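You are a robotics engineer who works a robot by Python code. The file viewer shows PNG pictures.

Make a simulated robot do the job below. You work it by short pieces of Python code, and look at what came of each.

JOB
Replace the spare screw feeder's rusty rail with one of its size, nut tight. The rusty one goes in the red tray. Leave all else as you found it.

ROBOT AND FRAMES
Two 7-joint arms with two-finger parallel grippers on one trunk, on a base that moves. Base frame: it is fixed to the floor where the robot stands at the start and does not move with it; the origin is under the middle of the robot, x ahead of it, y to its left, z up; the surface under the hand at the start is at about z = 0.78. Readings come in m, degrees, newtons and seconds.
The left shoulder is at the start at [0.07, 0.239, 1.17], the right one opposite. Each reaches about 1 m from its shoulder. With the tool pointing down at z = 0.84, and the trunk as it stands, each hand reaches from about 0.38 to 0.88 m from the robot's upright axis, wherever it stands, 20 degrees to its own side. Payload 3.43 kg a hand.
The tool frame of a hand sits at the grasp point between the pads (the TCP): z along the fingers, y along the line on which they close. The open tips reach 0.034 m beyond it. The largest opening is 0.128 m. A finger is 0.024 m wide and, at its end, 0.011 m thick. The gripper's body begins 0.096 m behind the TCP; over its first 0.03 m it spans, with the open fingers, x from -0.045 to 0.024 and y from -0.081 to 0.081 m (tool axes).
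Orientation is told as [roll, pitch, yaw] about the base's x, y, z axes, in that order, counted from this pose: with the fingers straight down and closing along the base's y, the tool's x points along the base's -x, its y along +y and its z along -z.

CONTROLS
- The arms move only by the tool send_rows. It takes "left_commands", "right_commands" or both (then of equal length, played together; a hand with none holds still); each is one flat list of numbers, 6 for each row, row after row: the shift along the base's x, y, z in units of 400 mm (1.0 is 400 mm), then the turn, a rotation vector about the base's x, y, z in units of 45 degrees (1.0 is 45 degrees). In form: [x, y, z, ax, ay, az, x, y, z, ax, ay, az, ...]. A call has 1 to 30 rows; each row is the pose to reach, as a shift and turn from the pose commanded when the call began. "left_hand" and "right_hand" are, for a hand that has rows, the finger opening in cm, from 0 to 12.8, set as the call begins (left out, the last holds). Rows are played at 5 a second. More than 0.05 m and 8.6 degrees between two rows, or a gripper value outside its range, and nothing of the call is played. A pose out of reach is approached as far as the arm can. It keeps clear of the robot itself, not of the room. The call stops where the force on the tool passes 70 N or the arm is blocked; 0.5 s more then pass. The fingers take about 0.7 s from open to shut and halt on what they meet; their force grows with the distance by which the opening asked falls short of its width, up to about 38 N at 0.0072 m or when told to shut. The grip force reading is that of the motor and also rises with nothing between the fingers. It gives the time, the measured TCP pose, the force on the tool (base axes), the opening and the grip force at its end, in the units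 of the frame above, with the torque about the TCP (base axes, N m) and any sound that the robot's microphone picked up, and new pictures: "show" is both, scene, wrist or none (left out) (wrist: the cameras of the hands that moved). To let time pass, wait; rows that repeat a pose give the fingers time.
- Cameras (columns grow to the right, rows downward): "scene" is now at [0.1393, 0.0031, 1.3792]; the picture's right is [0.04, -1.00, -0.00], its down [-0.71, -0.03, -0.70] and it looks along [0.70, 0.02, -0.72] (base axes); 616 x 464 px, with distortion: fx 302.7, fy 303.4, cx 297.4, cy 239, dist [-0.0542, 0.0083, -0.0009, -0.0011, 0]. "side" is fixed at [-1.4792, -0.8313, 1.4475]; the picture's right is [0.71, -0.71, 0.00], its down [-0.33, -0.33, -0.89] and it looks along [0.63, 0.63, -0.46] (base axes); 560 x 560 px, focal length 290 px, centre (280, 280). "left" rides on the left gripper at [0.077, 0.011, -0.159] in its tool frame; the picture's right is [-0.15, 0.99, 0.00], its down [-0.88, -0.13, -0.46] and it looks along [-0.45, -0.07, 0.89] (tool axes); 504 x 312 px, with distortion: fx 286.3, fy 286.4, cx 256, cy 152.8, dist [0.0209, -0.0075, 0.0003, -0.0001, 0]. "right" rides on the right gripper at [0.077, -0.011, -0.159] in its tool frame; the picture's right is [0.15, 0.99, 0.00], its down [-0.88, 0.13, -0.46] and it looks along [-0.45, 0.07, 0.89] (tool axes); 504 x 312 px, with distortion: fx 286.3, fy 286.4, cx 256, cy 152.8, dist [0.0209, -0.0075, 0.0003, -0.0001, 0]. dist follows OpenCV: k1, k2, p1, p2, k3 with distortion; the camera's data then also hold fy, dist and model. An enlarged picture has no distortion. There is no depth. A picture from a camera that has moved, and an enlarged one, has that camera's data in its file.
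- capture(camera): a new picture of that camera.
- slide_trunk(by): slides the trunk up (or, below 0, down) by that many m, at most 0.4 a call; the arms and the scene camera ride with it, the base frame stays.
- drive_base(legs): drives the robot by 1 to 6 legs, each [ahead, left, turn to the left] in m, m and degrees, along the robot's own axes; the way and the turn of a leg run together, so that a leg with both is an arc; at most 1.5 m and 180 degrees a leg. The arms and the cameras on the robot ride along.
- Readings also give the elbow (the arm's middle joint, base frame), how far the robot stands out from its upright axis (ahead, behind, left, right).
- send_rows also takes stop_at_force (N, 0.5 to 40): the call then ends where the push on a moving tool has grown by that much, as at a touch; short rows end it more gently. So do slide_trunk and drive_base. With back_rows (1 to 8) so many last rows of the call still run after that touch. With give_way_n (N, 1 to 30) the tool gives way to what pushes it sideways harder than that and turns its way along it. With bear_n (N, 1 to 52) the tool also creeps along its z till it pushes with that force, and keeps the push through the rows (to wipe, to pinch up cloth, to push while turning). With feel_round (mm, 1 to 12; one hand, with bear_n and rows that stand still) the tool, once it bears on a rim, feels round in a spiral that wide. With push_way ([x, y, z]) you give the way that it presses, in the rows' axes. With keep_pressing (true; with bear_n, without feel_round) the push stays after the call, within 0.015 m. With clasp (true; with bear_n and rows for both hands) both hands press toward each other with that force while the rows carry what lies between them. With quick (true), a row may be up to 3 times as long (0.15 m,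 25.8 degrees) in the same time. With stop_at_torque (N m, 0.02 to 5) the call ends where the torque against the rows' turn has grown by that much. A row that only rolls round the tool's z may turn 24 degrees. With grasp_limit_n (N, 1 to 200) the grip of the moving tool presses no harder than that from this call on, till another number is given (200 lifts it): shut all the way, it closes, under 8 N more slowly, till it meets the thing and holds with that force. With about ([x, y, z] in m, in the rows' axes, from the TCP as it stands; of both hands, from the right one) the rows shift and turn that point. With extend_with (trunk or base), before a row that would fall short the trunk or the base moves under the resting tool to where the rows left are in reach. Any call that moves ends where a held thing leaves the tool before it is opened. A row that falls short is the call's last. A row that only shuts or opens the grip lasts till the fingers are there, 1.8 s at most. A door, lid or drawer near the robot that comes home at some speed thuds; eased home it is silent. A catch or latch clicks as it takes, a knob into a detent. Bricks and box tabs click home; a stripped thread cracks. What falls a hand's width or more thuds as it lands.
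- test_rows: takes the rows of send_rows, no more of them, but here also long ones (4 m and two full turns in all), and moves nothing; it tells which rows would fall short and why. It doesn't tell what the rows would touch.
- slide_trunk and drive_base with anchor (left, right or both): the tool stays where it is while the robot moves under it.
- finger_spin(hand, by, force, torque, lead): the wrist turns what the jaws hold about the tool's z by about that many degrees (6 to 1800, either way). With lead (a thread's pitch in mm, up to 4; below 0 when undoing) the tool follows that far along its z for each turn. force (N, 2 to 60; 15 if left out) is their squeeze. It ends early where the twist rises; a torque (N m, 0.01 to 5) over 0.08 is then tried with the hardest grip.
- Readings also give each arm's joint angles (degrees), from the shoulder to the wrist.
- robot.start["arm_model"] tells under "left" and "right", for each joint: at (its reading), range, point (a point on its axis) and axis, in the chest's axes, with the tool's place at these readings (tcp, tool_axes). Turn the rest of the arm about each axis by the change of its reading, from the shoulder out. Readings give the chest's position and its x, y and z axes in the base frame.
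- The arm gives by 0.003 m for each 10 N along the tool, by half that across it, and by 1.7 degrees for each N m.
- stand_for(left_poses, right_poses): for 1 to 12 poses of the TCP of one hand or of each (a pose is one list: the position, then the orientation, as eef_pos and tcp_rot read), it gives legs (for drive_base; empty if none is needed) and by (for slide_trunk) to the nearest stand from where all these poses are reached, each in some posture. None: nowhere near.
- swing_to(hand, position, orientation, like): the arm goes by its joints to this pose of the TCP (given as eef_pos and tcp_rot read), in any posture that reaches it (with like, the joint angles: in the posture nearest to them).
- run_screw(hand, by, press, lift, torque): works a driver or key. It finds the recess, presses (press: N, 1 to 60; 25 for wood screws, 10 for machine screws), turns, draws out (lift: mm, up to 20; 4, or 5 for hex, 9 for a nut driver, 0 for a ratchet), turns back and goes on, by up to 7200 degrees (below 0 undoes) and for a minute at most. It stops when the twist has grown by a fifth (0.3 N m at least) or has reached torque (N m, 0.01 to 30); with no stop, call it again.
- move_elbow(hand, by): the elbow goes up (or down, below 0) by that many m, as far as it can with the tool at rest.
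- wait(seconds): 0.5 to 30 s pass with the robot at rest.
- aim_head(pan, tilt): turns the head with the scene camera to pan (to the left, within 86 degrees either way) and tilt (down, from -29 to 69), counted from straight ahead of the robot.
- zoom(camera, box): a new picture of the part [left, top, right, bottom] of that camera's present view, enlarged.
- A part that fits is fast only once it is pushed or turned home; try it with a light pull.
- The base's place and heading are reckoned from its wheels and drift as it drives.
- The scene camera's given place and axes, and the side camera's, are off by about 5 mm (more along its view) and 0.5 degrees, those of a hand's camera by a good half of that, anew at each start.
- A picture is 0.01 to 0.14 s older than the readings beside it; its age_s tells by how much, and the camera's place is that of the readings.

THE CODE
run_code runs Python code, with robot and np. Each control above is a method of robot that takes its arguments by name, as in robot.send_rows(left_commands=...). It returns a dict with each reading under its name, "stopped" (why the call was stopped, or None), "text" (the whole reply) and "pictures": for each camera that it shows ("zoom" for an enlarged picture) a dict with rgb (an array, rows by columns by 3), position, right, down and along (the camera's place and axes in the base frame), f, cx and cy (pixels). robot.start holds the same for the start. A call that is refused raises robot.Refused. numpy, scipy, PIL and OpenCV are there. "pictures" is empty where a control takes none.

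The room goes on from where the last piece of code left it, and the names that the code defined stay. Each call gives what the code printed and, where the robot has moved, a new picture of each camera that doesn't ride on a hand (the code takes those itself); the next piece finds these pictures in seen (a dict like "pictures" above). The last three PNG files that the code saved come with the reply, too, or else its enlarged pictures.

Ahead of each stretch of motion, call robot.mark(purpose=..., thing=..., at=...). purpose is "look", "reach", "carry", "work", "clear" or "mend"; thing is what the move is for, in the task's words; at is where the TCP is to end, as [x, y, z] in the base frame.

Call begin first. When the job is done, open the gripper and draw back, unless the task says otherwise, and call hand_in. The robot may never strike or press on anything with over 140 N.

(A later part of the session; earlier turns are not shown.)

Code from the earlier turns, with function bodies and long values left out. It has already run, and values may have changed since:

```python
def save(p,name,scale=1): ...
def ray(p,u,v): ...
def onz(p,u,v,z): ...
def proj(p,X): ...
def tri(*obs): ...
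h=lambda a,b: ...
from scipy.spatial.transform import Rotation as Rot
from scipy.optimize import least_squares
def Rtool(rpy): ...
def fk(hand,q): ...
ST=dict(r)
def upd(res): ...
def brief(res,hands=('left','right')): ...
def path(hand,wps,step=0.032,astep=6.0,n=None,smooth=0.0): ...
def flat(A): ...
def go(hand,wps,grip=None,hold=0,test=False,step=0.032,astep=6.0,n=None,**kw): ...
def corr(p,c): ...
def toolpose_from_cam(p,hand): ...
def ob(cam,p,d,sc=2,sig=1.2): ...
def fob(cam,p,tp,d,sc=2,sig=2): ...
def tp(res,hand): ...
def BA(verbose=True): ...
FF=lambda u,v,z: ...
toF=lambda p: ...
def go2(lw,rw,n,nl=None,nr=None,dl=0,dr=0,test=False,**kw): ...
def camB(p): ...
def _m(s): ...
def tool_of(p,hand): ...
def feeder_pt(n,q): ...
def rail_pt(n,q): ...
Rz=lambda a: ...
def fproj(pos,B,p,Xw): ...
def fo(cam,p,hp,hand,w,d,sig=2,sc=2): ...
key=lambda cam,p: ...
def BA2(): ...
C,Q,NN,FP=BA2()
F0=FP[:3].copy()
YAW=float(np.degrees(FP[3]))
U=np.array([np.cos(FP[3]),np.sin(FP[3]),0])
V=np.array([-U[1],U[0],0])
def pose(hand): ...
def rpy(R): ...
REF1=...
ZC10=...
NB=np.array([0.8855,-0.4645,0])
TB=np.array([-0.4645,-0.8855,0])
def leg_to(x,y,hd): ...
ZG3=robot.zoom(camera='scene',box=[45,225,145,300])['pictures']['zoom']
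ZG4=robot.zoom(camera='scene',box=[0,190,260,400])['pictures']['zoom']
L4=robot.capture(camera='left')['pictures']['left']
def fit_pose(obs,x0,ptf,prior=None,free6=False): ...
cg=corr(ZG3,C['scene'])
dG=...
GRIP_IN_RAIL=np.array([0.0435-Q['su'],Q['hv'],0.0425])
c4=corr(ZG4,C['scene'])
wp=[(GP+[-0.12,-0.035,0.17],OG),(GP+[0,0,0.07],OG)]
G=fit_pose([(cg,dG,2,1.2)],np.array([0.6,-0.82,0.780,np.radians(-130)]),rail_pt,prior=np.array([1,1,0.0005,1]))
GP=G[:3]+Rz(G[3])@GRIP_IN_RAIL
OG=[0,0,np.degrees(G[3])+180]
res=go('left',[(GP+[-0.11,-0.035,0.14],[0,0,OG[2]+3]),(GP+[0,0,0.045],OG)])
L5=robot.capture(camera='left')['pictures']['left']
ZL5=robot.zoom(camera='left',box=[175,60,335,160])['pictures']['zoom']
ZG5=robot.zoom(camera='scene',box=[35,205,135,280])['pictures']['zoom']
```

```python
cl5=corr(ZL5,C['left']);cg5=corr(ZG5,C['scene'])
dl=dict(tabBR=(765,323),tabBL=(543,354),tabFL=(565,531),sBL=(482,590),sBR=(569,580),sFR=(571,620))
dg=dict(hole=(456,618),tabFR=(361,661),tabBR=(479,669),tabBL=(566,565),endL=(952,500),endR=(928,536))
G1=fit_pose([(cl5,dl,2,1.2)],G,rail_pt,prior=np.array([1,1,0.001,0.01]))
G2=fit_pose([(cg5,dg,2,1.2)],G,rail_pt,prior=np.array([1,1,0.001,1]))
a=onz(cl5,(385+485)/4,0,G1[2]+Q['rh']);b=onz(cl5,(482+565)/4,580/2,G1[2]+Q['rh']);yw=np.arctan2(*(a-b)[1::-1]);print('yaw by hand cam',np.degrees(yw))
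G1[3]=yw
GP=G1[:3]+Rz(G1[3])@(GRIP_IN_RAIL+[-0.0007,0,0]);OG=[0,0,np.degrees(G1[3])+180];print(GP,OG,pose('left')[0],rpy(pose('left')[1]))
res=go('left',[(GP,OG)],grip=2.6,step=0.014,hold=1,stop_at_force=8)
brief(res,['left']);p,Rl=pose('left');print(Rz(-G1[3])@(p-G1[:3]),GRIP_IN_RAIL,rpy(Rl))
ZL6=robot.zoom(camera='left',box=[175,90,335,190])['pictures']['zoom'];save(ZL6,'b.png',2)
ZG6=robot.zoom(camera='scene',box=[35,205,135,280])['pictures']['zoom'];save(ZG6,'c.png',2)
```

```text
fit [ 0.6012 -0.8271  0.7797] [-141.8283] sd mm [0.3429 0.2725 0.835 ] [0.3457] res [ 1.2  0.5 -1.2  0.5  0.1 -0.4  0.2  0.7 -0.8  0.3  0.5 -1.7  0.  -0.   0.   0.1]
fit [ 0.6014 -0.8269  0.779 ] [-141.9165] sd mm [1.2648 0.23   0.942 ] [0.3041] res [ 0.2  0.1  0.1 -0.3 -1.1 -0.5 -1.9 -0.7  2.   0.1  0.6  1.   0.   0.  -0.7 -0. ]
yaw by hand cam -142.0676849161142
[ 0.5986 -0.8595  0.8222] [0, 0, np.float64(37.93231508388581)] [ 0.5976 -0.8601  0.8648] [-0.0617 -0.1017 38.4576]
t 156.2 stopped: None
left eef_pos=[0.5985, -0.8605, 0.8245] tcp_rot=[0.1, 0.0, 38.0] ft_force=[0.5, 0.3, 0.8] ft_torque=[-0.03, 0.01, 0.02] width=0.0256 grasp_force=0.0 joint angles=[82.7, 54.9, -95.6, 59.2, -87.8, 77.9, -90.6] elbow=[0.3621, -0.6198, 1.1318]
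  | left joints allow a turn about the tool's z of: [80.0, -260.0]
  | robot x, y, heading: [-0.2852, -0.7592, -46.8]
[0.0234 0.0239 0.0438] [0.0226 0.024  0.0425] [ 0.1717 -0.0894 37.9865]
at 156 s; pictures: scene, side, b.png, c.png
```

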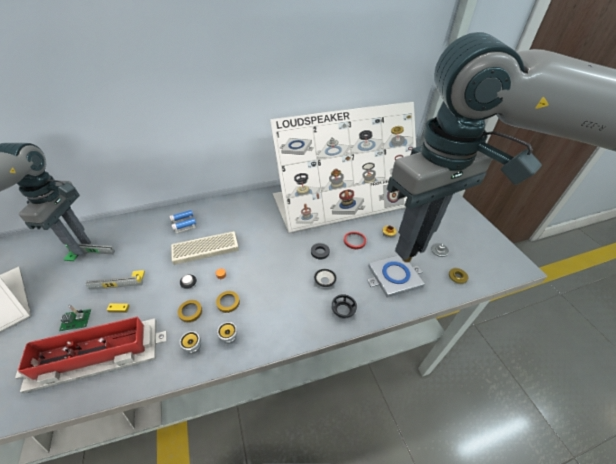

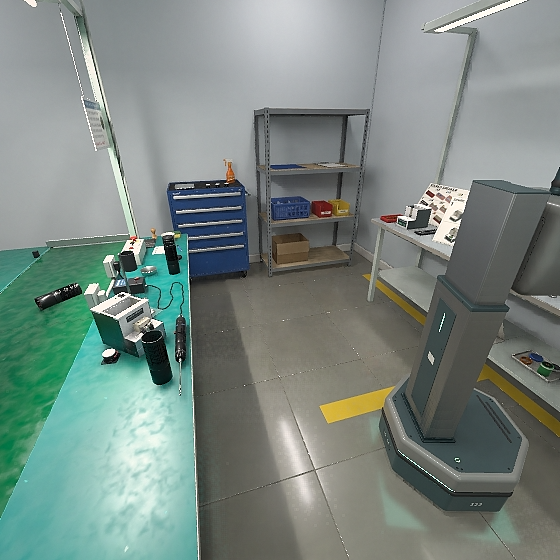

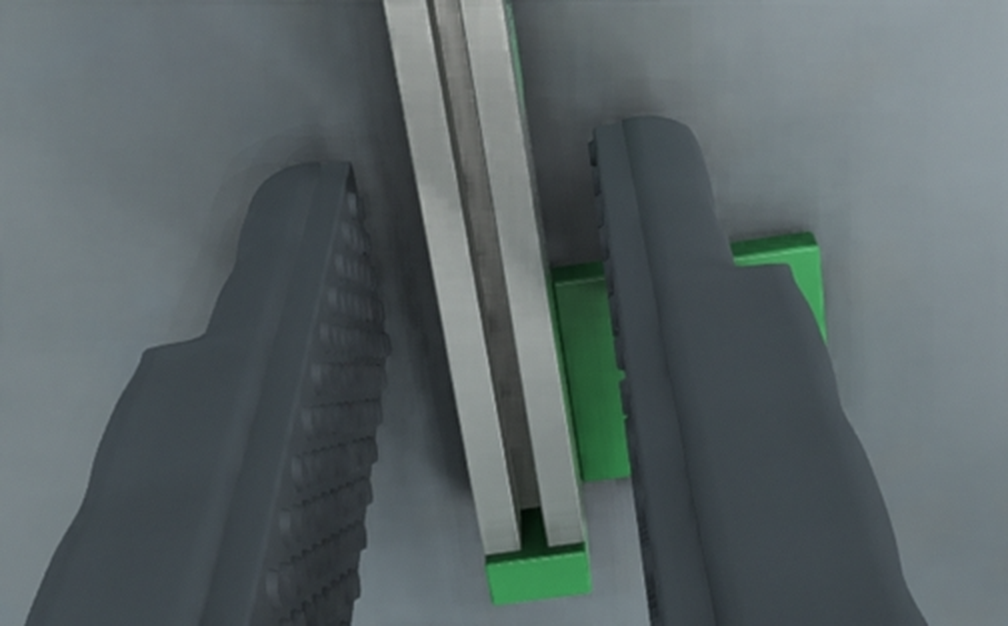

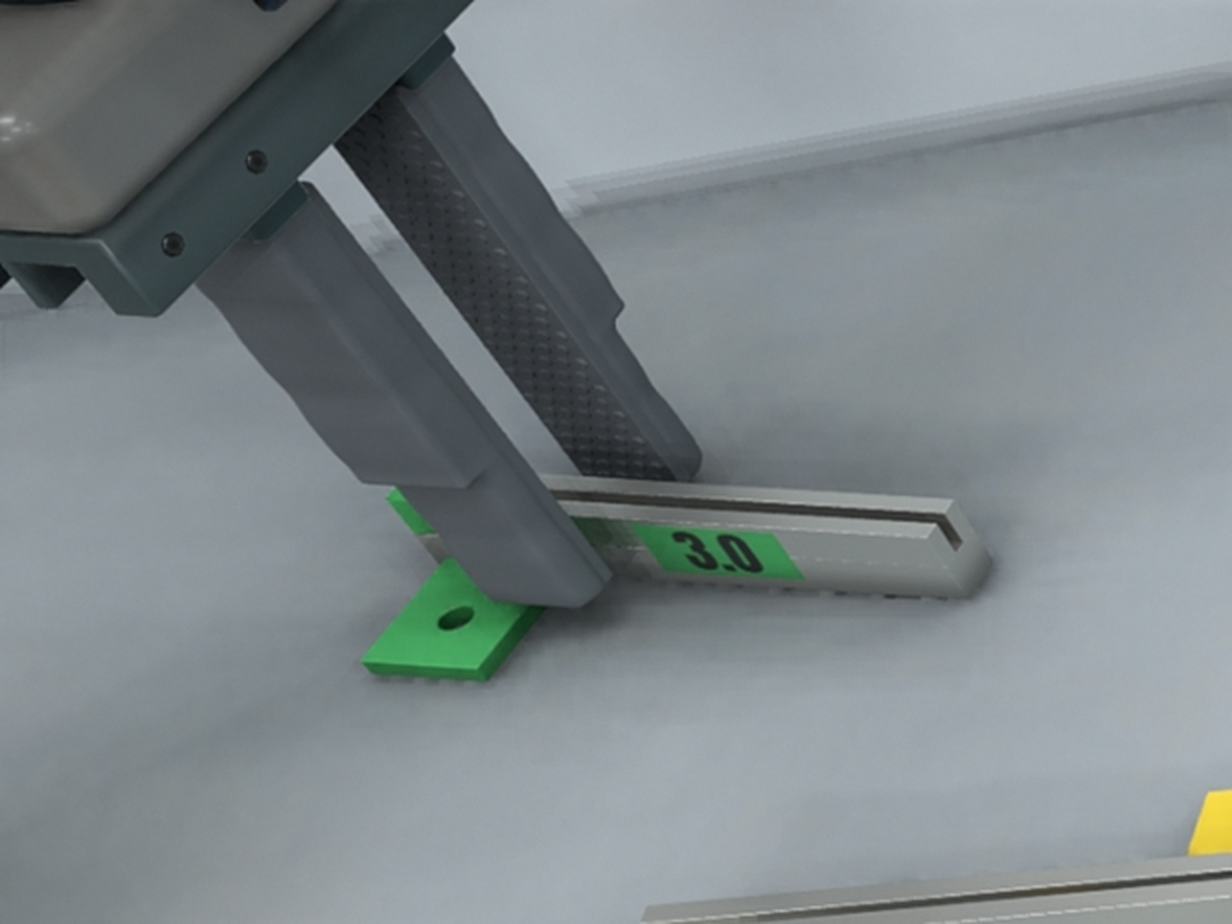

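```python
res=upd(robot.send_rows(left_commands=flat([[0]*6]),left_hand=0))
brief(res,['left'])
def rel(x,y,z):
    bx,by,bh=ST['robot x, y, heading'];return np.array([bx,by,0])+Rz(np.radians(bh))@[x,y,z]
if 0.008<res['left_width']<0.015:
    robot.mark(purpose='carry',thing='new green 3.0 rail to the spare feeder',at=[0.685,0.010,0.892])
    p,Rl=pose('left');bh=ST['robot x, y, heading'][2]
    wp=[(p+[-0.002,-0.002,0.05],None),(p+[-0.11,-0.04,0.17],[0,0,60]),(rel(0.49,0.18,1.11),[0,0,bh+148])]
    print(go('left',wp,test=True))
    res=go('left',wp)
    brief(res)
    L7=robot.capture(camera='left')['pictures']['left']; save(L7,'a.png',2)
    ZL7=robot.zoom(camera='left',box=[175,100,335,200])['pictures']['zoom'];save(ZL7,'b.png',2)
```

```text
t 156.9 stopped: None
left eef_pos=[0.5981, -0.8601, 0.8245] tcp_rot=[0.0, 0.0, 37.7] ft_force=[-1.9, -0.2, 0.4] ft_torque=[0.04, 0.03, -0.01] width=0.0117 grasp_force=38.0 joint angles=[82.7, 55.0, -95.6, 59.3, -87.8, 77.8, -91.0] elbow=[0.3661, -0.6206, 1.1352]
  | left joints allow a turn about the tool's z of: [80.0, -260.0]
  | robot x, y, heading: [-0.2852, -0.7592, -46.8]
every row is in reach
t 162.3 stopped: None
left eef_pos=[0.1808, -0.9958, 1.1131] tcp_rot=[0.0, -0.1, 101.4] ft_force=[0.8, -0.5, -2.9] ft_torque=[0.02, 0.0, -0.01] width=0.0118 grasp_force=37.8 joint angles=[114.1, 42.0, -90.8, 118.1, -67.2, 95.1, 45.4] elbow=[0.3396, -0.6978, 1.31]
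right eef_pos=[-0.1066, -1.2332, 1.0406] tcp_rot=[0.0, -0.3, -21.8] ft_force=[-0.4, 0.5, 0.0] ft_torque=[0.0, 0.04, 0.01] width=0.0246 grasp_force=36.7 joint angles=[97.5, 44.2, -80.1, 126.4, -76.9, 98.8, -121.7] elbow=[-0.3952, -1.4028, 1.2206]
  | left joints allow a turn about the tool's z of: [220.0, -150.0]
  | robot x, y, heading: [-0.2852, -0.7592, -46.8]
at 162 s; pictures: scene, side, a.png, b.png
```

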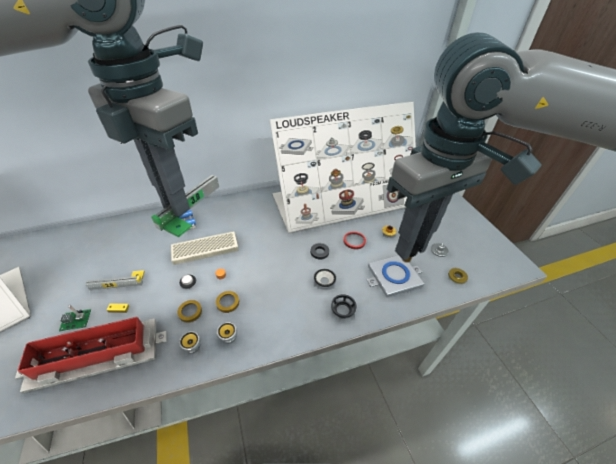

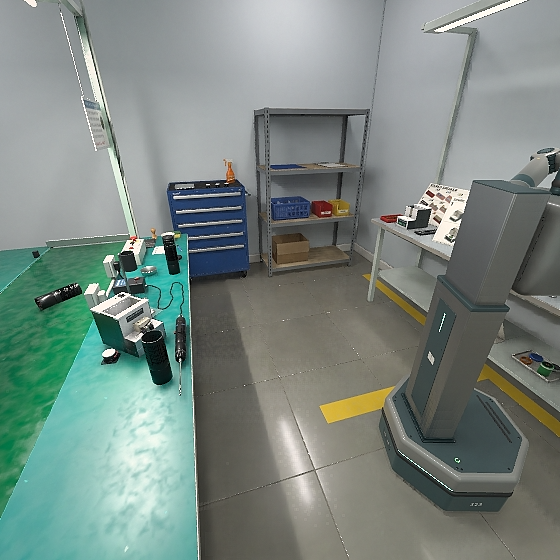

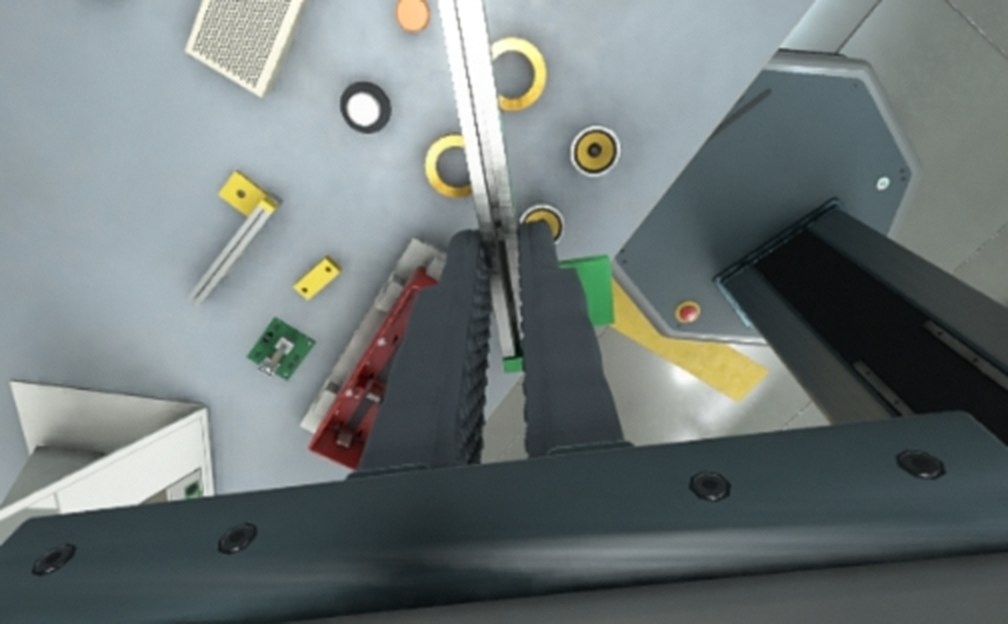

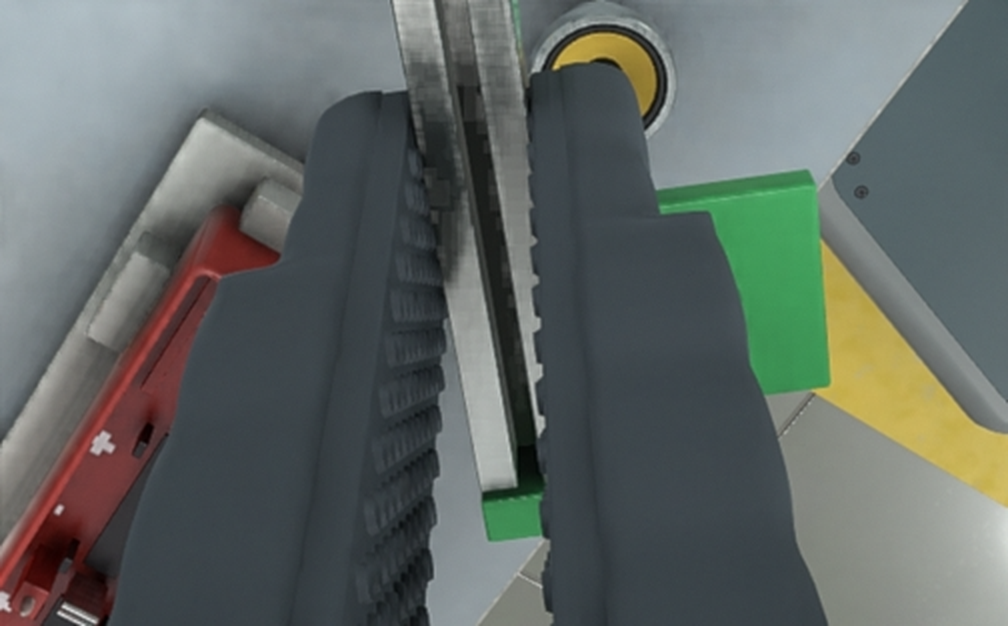

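```python
lg=leg_to(0.0,0.0,0.0);print(lg)
res=upd(robot.drive_base(legs=[lg]))
brief(res)
ZC11=robot.zoom(camera='scene',box=[250,185,350,260])['pictures']['zoom'];save(ZC11,'a.png',2)
L8=robot.capture(camera='left')['pictures']['left']; save(L8,'b.png',2)
```

```text
[-0.04089857002160134, 0.8329901479418159, 46.8]
t 166.6 stopped: None
left eef_pos=[0.4936, 0.2064, 1.111] tcp_rot=[0.0, 0.1, 149.3] ft_force=[-0.3, 0.6, -1.8] ft_torque=[0.0, 0.05, -0.03] width=0.0118 grasp_force=38.3 joint angles=[114.0, 42.1, -90.8, 118.3, -67.3, 95.0, 45.4] elbow=[0.3786, 0.5188, 1.3057]
right eef_pos=[0.4783, -0.1688, 1.04] tcp_rot=[-0.2, 0.0, 26.2] ft_force=[0.4, -0.2, -0.5] ft_torque=[-0.03, 0.01, -0.02] width=0.0246 grasp_force=36.9 joint angles=[97.6, 44.2, -80.1, 126.4, -76.9, 98.8, -121.7] elbow=[0.4092, -0.4979, 1.2184]
  | robot x, y, heading: [0.0053, 0.0074, 0.7]
  | cut short: leg 1
at 167 s; pictures: scene, side, a.png, b.png
```

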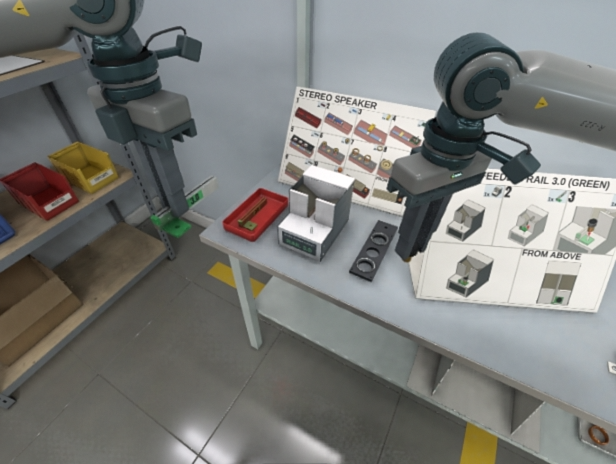

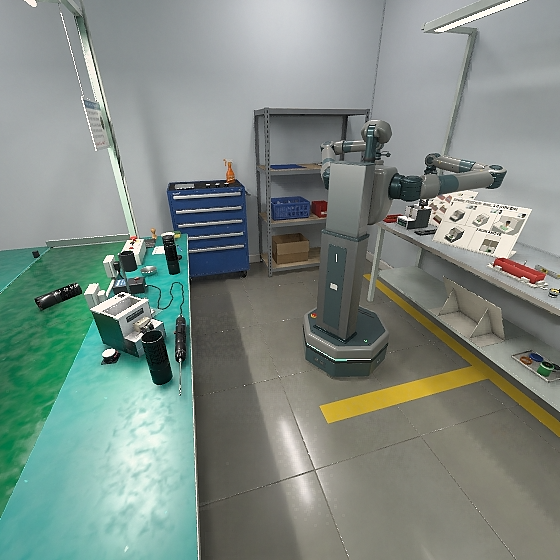

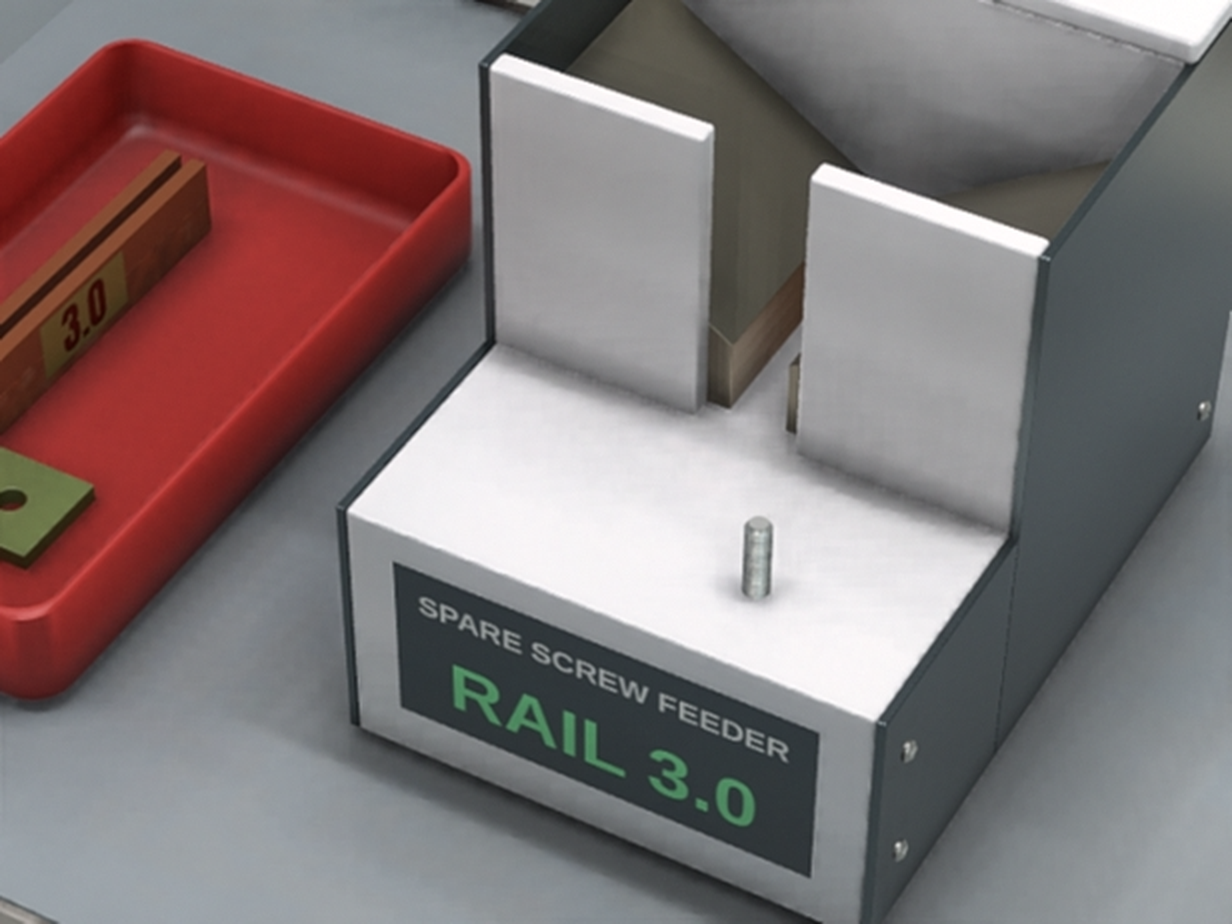

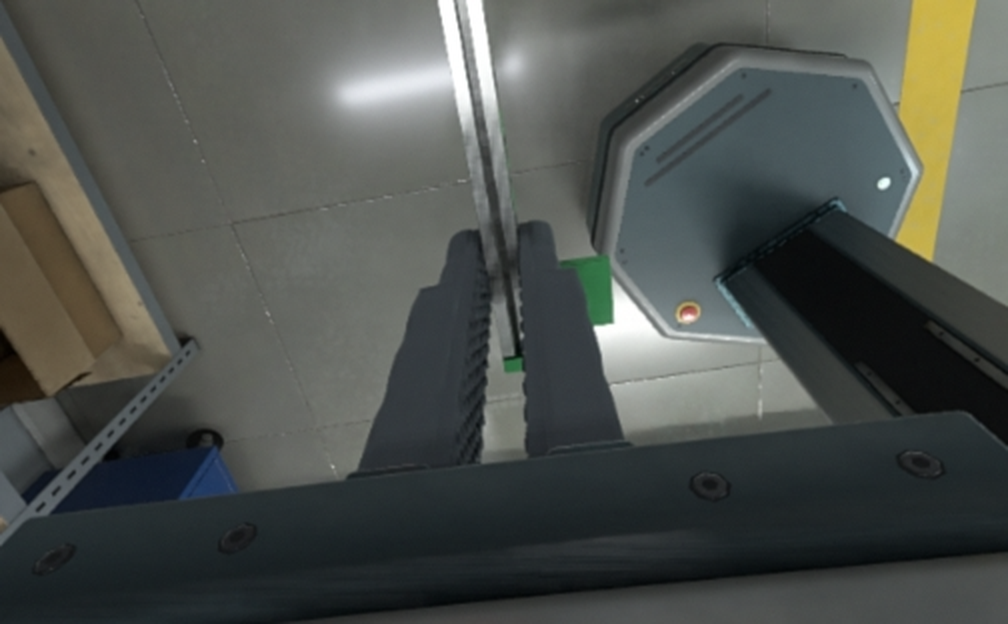

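```python
d10=dict(FL=(153,580),FR=(708,794),HRb=(844,601),HRt=(862,320),HLb=(307,405),HLt=(288,127),slotR=(623,238),stud=(579,591))
d11=dict(FL=(336,510),FR=(884,724),HRb=(1016,541),HRt=(1046,260),HLb=(486,342),HLt=(480,65),slotR=(812,177),stud=(759,524))
pr=np.array([1,1,0.0005,1])
Fa=fit_pose([(corr(ZC10,C['scene']),d10,2,1.2)],FP[:4].copy(),feeder_pt,prior=pr)
Fb=fit_pose([(corr(ZC11,C['scene']),d11,2,1.2)],FP[:4].copy(),feeder_pt,prior=pr)
print(FP[:4],Fa-FP[:4])
def setF(x):
    global F0,YAW,U,V
    F0=np.array(x[:3]);YAW=float(np.degrees(x[3]));U=np.array([np.cos(x[3]),np.sin(x[3]),0]);V=np.array([-U[1],U[0],0])
FP0=FP.copy();Fn=Fb-(Fa-FP[:4]);setF(Fn);print(F0,YAW)
O=[0,0,180+YAW]
wp=[(FF(0.0,0.04,0.185),O),(FF(0.029,0,0.135),O)]
print(go('left',wp,test=True))
```

```text
fit [0.6462 0.031  0.8486] [-28.2528] sd mm [0.5694 0.2058 0.4681] [0.1968] res [ 0.  -0.3  0.1  0.1 -0.  -0.6  0.1 -0.3  0.4  0.1 -0.2  0.1 -0.1  0.5 -0.3  0.3 -0.  -0.   0.1  0. ]
fit [0.6719 0.0189 0.8485] [-28.7858] sd mm [0.5906 0.2125 0.4687] [0.2039] res [ 0.3 -1.   0.2  0.4 -0.1 -0.6  0.6 -0.1  0.   0.1 -0.3  0.1 -0.6  0.7 -0.2  0.4  0.  -0.   0.  -0. ]
[ 0.6467  0.0312  0.8485 -0.496 ] [-0.0005 -0.0001  0.      0.0029]
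[0.6724 0.019  0.8485] -28.95173972425352
every row is in reach
at 167 s; pictures: scene, side
```

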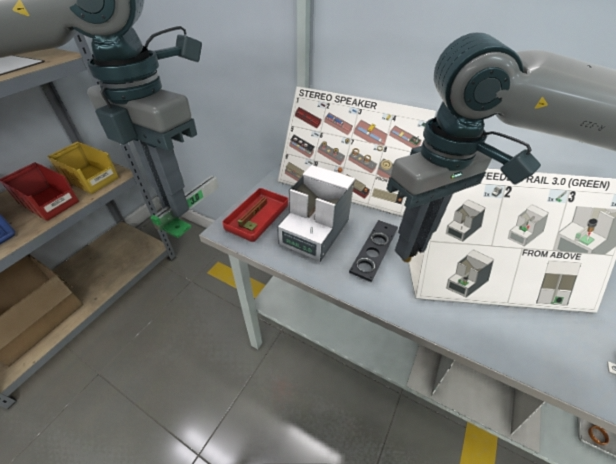

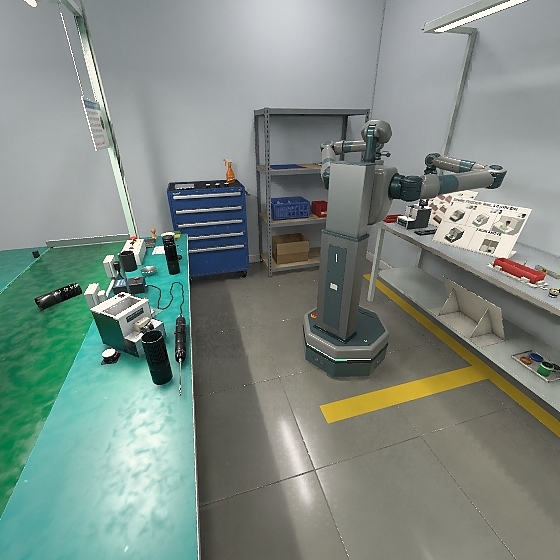

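```python
res=go('left',wp)
brief(res,['left']);p,Rl=pose('left');print(toF(p),rpy(Rl))
ZL9=robot.zoom(camera='left',box=[155,40,335,152])['pictures']['zoom']; save(ZL9,'a.png',2)
BOX=[263,180,363,255]
ZC12=robot.zoom(camera='scene',box=BOX)['pictures']['zoom'];save(ZC12,'b.png',2)
```

```text
t 170.6 stopped: None
left eef_pos=[0.6983, 0.0049, 0.9872] tcp_rot=[-0.1, -0.2, 150.9] ft_force=[0.4, -0.3, -2.5] ft_torque=[0.02, 0.01, -0.01] width=0.0118 grasp_force=37.9 joint angles=[98.7, 7.4, -96.4, 68.8, -80.4, 88.2, 30.9] elbow=[0.4975, 0.2796, 1.2287]
  | left joints allow a turn about the tool's z of: [200.0, -140.0]
  | robot x, y, heading: [0.0077, 0.0126, 0.7]
[ 0.0303 -0.0015  0.1369] [ -0.093   -0.0476 151.0197]
at 171 s; pictures: scene, side, a.png, b.png
```

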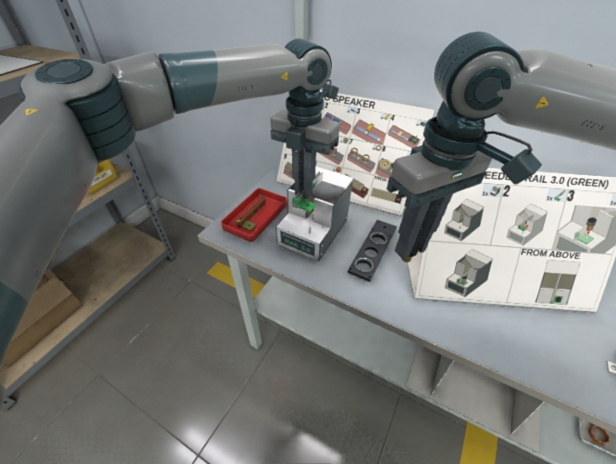

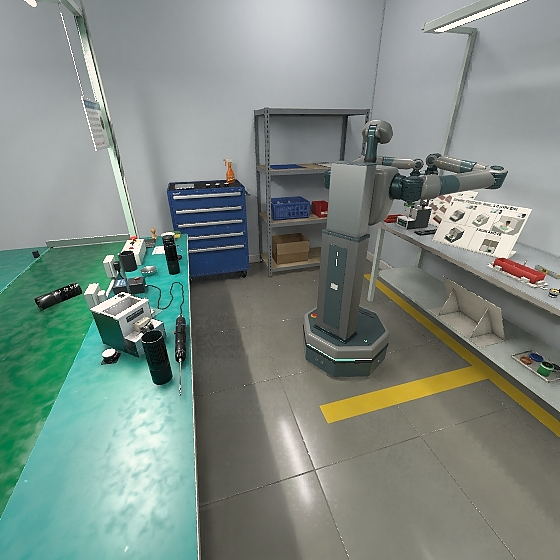

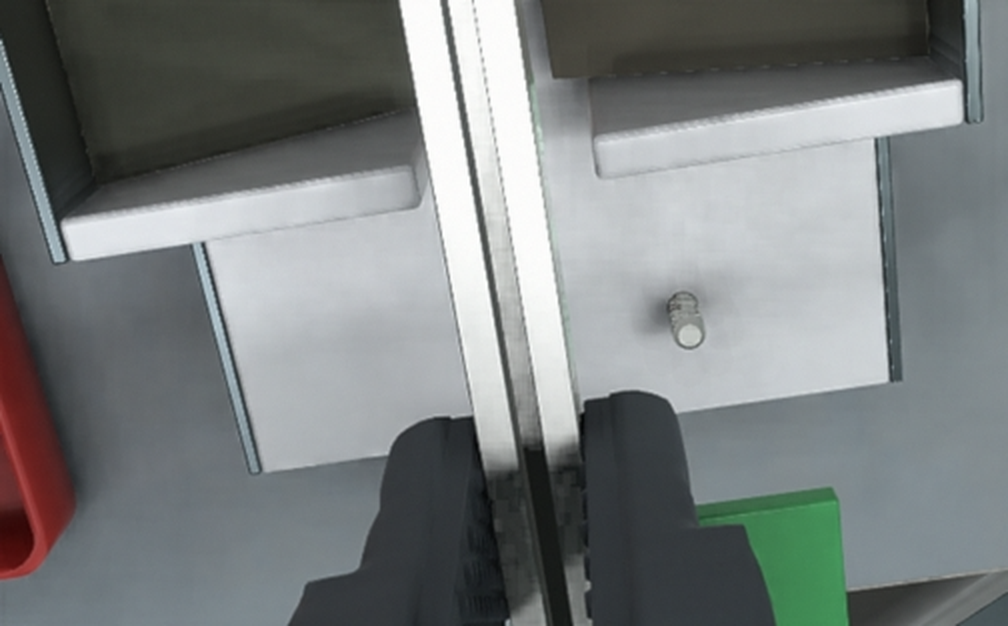

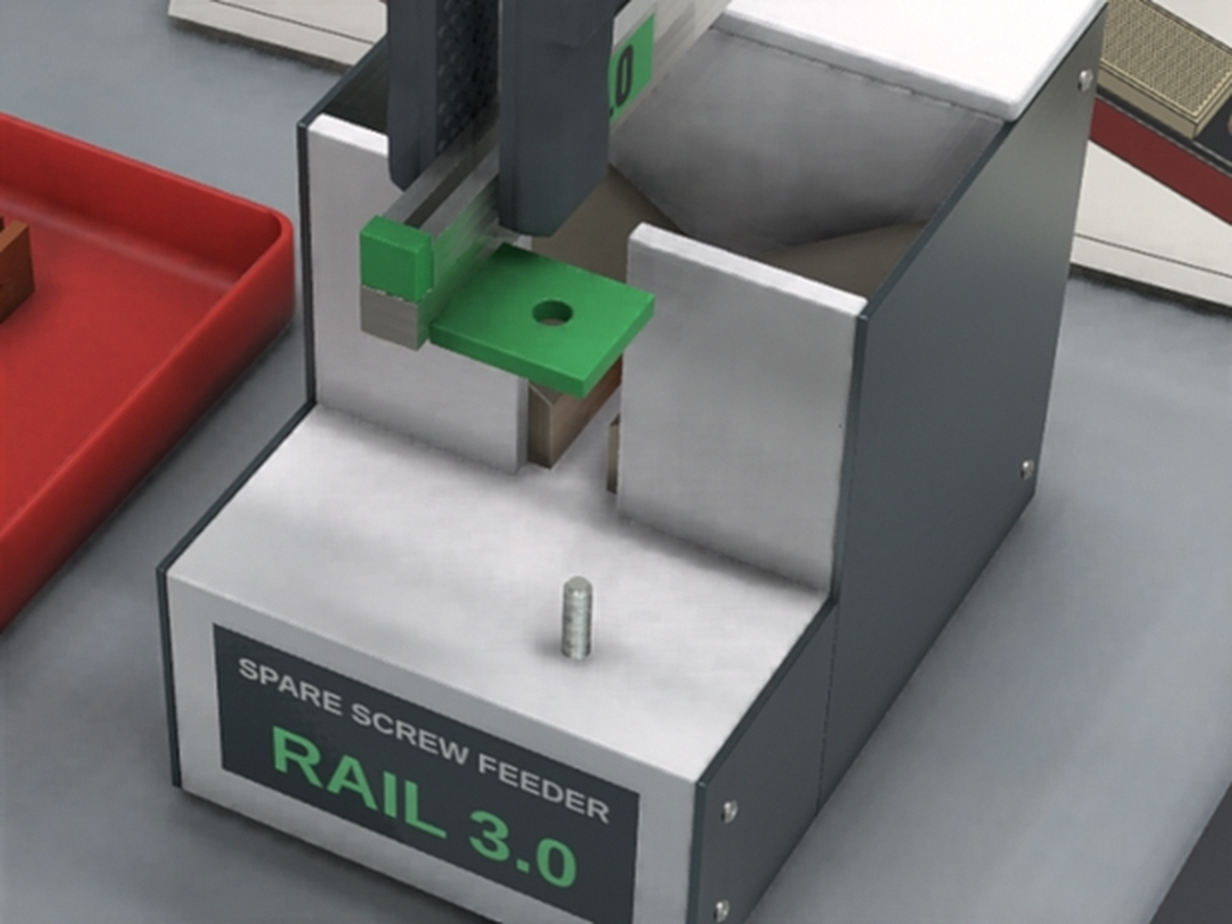

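```python
d12=dict(FL=(156,569),FR=(702,787),HRb=(836,599),HRt=(866,319),HLb=(306,402),HLt=(297,124),slotR=(629,237),stud=(578,584))
dl9=dict(FL=(249,474),FR=(902,381),HLt=(55,265),HRt=(983,122),slotL=(418,207),slotR=(600,178),slotLb=(411,166),slotRb=(594,138),stud=(689,336))
c12=corr(ZC12,C['scene']);c9=corr(ZL9,C['left'])
x0=np.r_[F0,np.radians(YAW)]
Fs=fit_pose([(c12,d12,2,1.2)],x0,feeder_pt,prior=pr)
Fl=fit_pose([(c9,dl9,2,1.2)],x0,feeder_pt,prior=np.array([1,1,0.002,1]))
r12=dict(hole=(553,312),tabFR=(582,382),tabBR=(654,296),sFL=(360,233),sFR=(416,251),sBR=(433,234),sBL=(377,216),rbL=(362,331),rbR=(417,349),tabFL=(432,330))
p,Rl=pose('left')
xr0=np.r_[p-Rz(np.radians(YAW))@[0.0232,0.024,0.0438],np.radians(YAW)]
Hs=fit_pose([(c12,r12,2,1.2)],xr0,rail_pt,prior=np.array([.002,.002,.0007,.01]))
print('rail origin from tool',xr0)
# held rail in tool frame from the hand camera (green and rusty)
save(REF1['ZL'],'a.png',2)
ZL10=robot.zoom(camera='left',box=[175,70,335,170])['pictures']['zoom'];save(ZL10,'b.png',2)
```

```text
fit [0.6717 0.019  0.8487] [-28.9094] sd mm [0.59   0.2113 0.4687] [0.2032] res [ 0.1 -0.4  0.4 -0.9 -0.   0.  -0.5 -0.   0.4  0.2  0.3  0.5 -0.3  0.5 -0.4  0.3 -0.  -0.   0.4  0. ]
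fit [0.6728 0.0173 0.8485] [-28.927] sd mm [0.1644 0.1768 0.613 ] [0.1419] res [ 0.9  0.4  0.   0.7 -0.6 -0.9 -0.4 -0.3  0.3  0.1 -0.2  0.7 -0.   0.  -0.  -0.1  0.3 -0.5  0.  -0.   0.   0. ]
fit [ 0.6663 -0.0052  0.9415] [-29.094] sd mm [0.8084 0.1378 0.6273] [0.4188] res [-0.4  1.   0.7 -0.7 -0.1  0.3  0.3 -0.9  0.5 -0.1 -0.1  0.  -0.3 -0.7  0.2  1.2  0.7  2.3 -1.3 -2.3  0.   0.8 -0.1 -0.2]
rail origin from tool [ 0.6663 -0.0068  0.9416 -0.5053]
at 171 s; pictures: a.png, b.png
```

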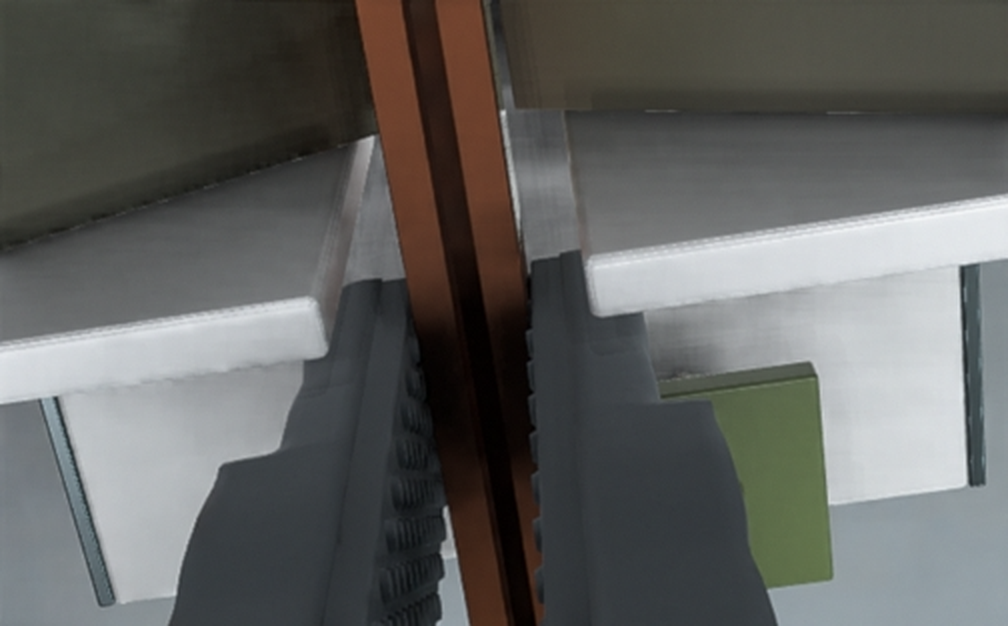

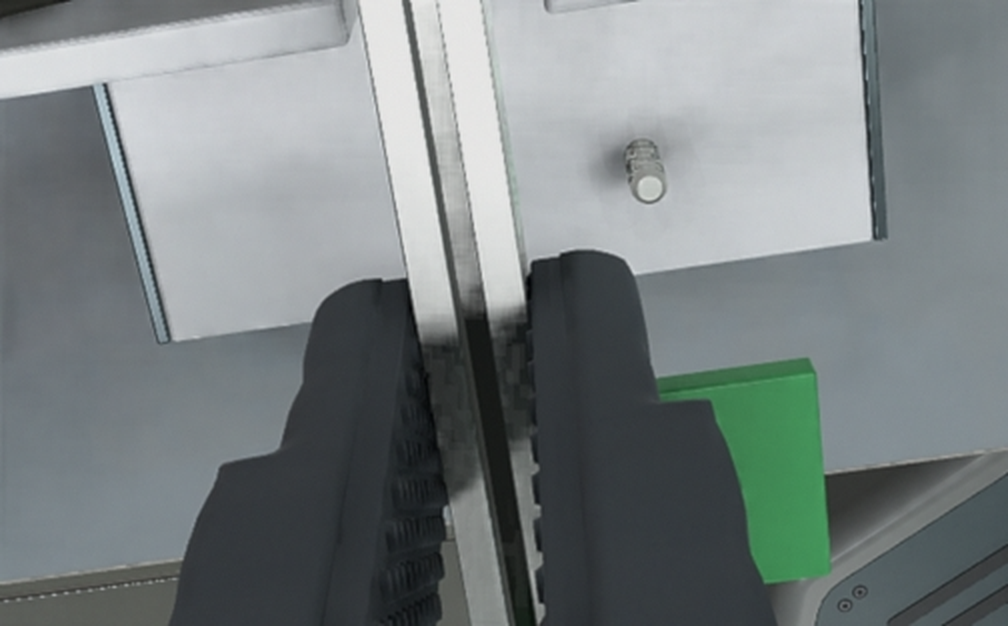

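```python
setF(Fl)
p,Rl=pose('left')
wp=[(p+0.002*U+[0,0,-0.03],None),(p+0.008*U+[0,0,-0.054],None),(p+0.0138*U+0.0002*V+[0,0,-0.070],[0,0,180+YAW])]
res=go('left',wp,step=0.010,hold=1,stop_at_force=5)
brief(res,['left']);p,Rl=pose('left');print(toF(p),rpy(Rl))
ZL11=robot.zoom(camera='left',box=[175,70,335,170])['pictures']['zoom']; save(ZL11,'a.png',2)
ZC13=robot.zoom(camera='scene',box=BOX)['pictures']['zoom'];save(ZC13,'b.png',2)
ZS13=robot.zoom(camera='side',box=[392,195,432,235])['pictures']['zoom'];save(ZS13,'c.png',1.5)
```

```text
t 174.1 stopped: None
left eef_pos=[0.711, -0.0021, 0.9162] tcp_rot=[-0.1, -0.3, 150.9] ft_force=[0.9, -0.9, -1.8] ft_torque=[0.03, 0.05, 0.0] width=0.0118 grasp_force=37.9 joint angles=[93.1, 5.3, -98.6, 64.9, -83.9, 83.8, 29.1] elbow=[0.5005, 0.2642, 1.1893]
  | left joints allow a turn about the tool's z of: [200.0, -140.0]
  | robot x, y, heading: [0.0077, 0.0126, 0.7]
[0.0434 0.0007 0.0668] [ -0.1655  -0.1993 150.8763]
at 174 s; pictures: scene, side, a.png, b.png, c.png
```

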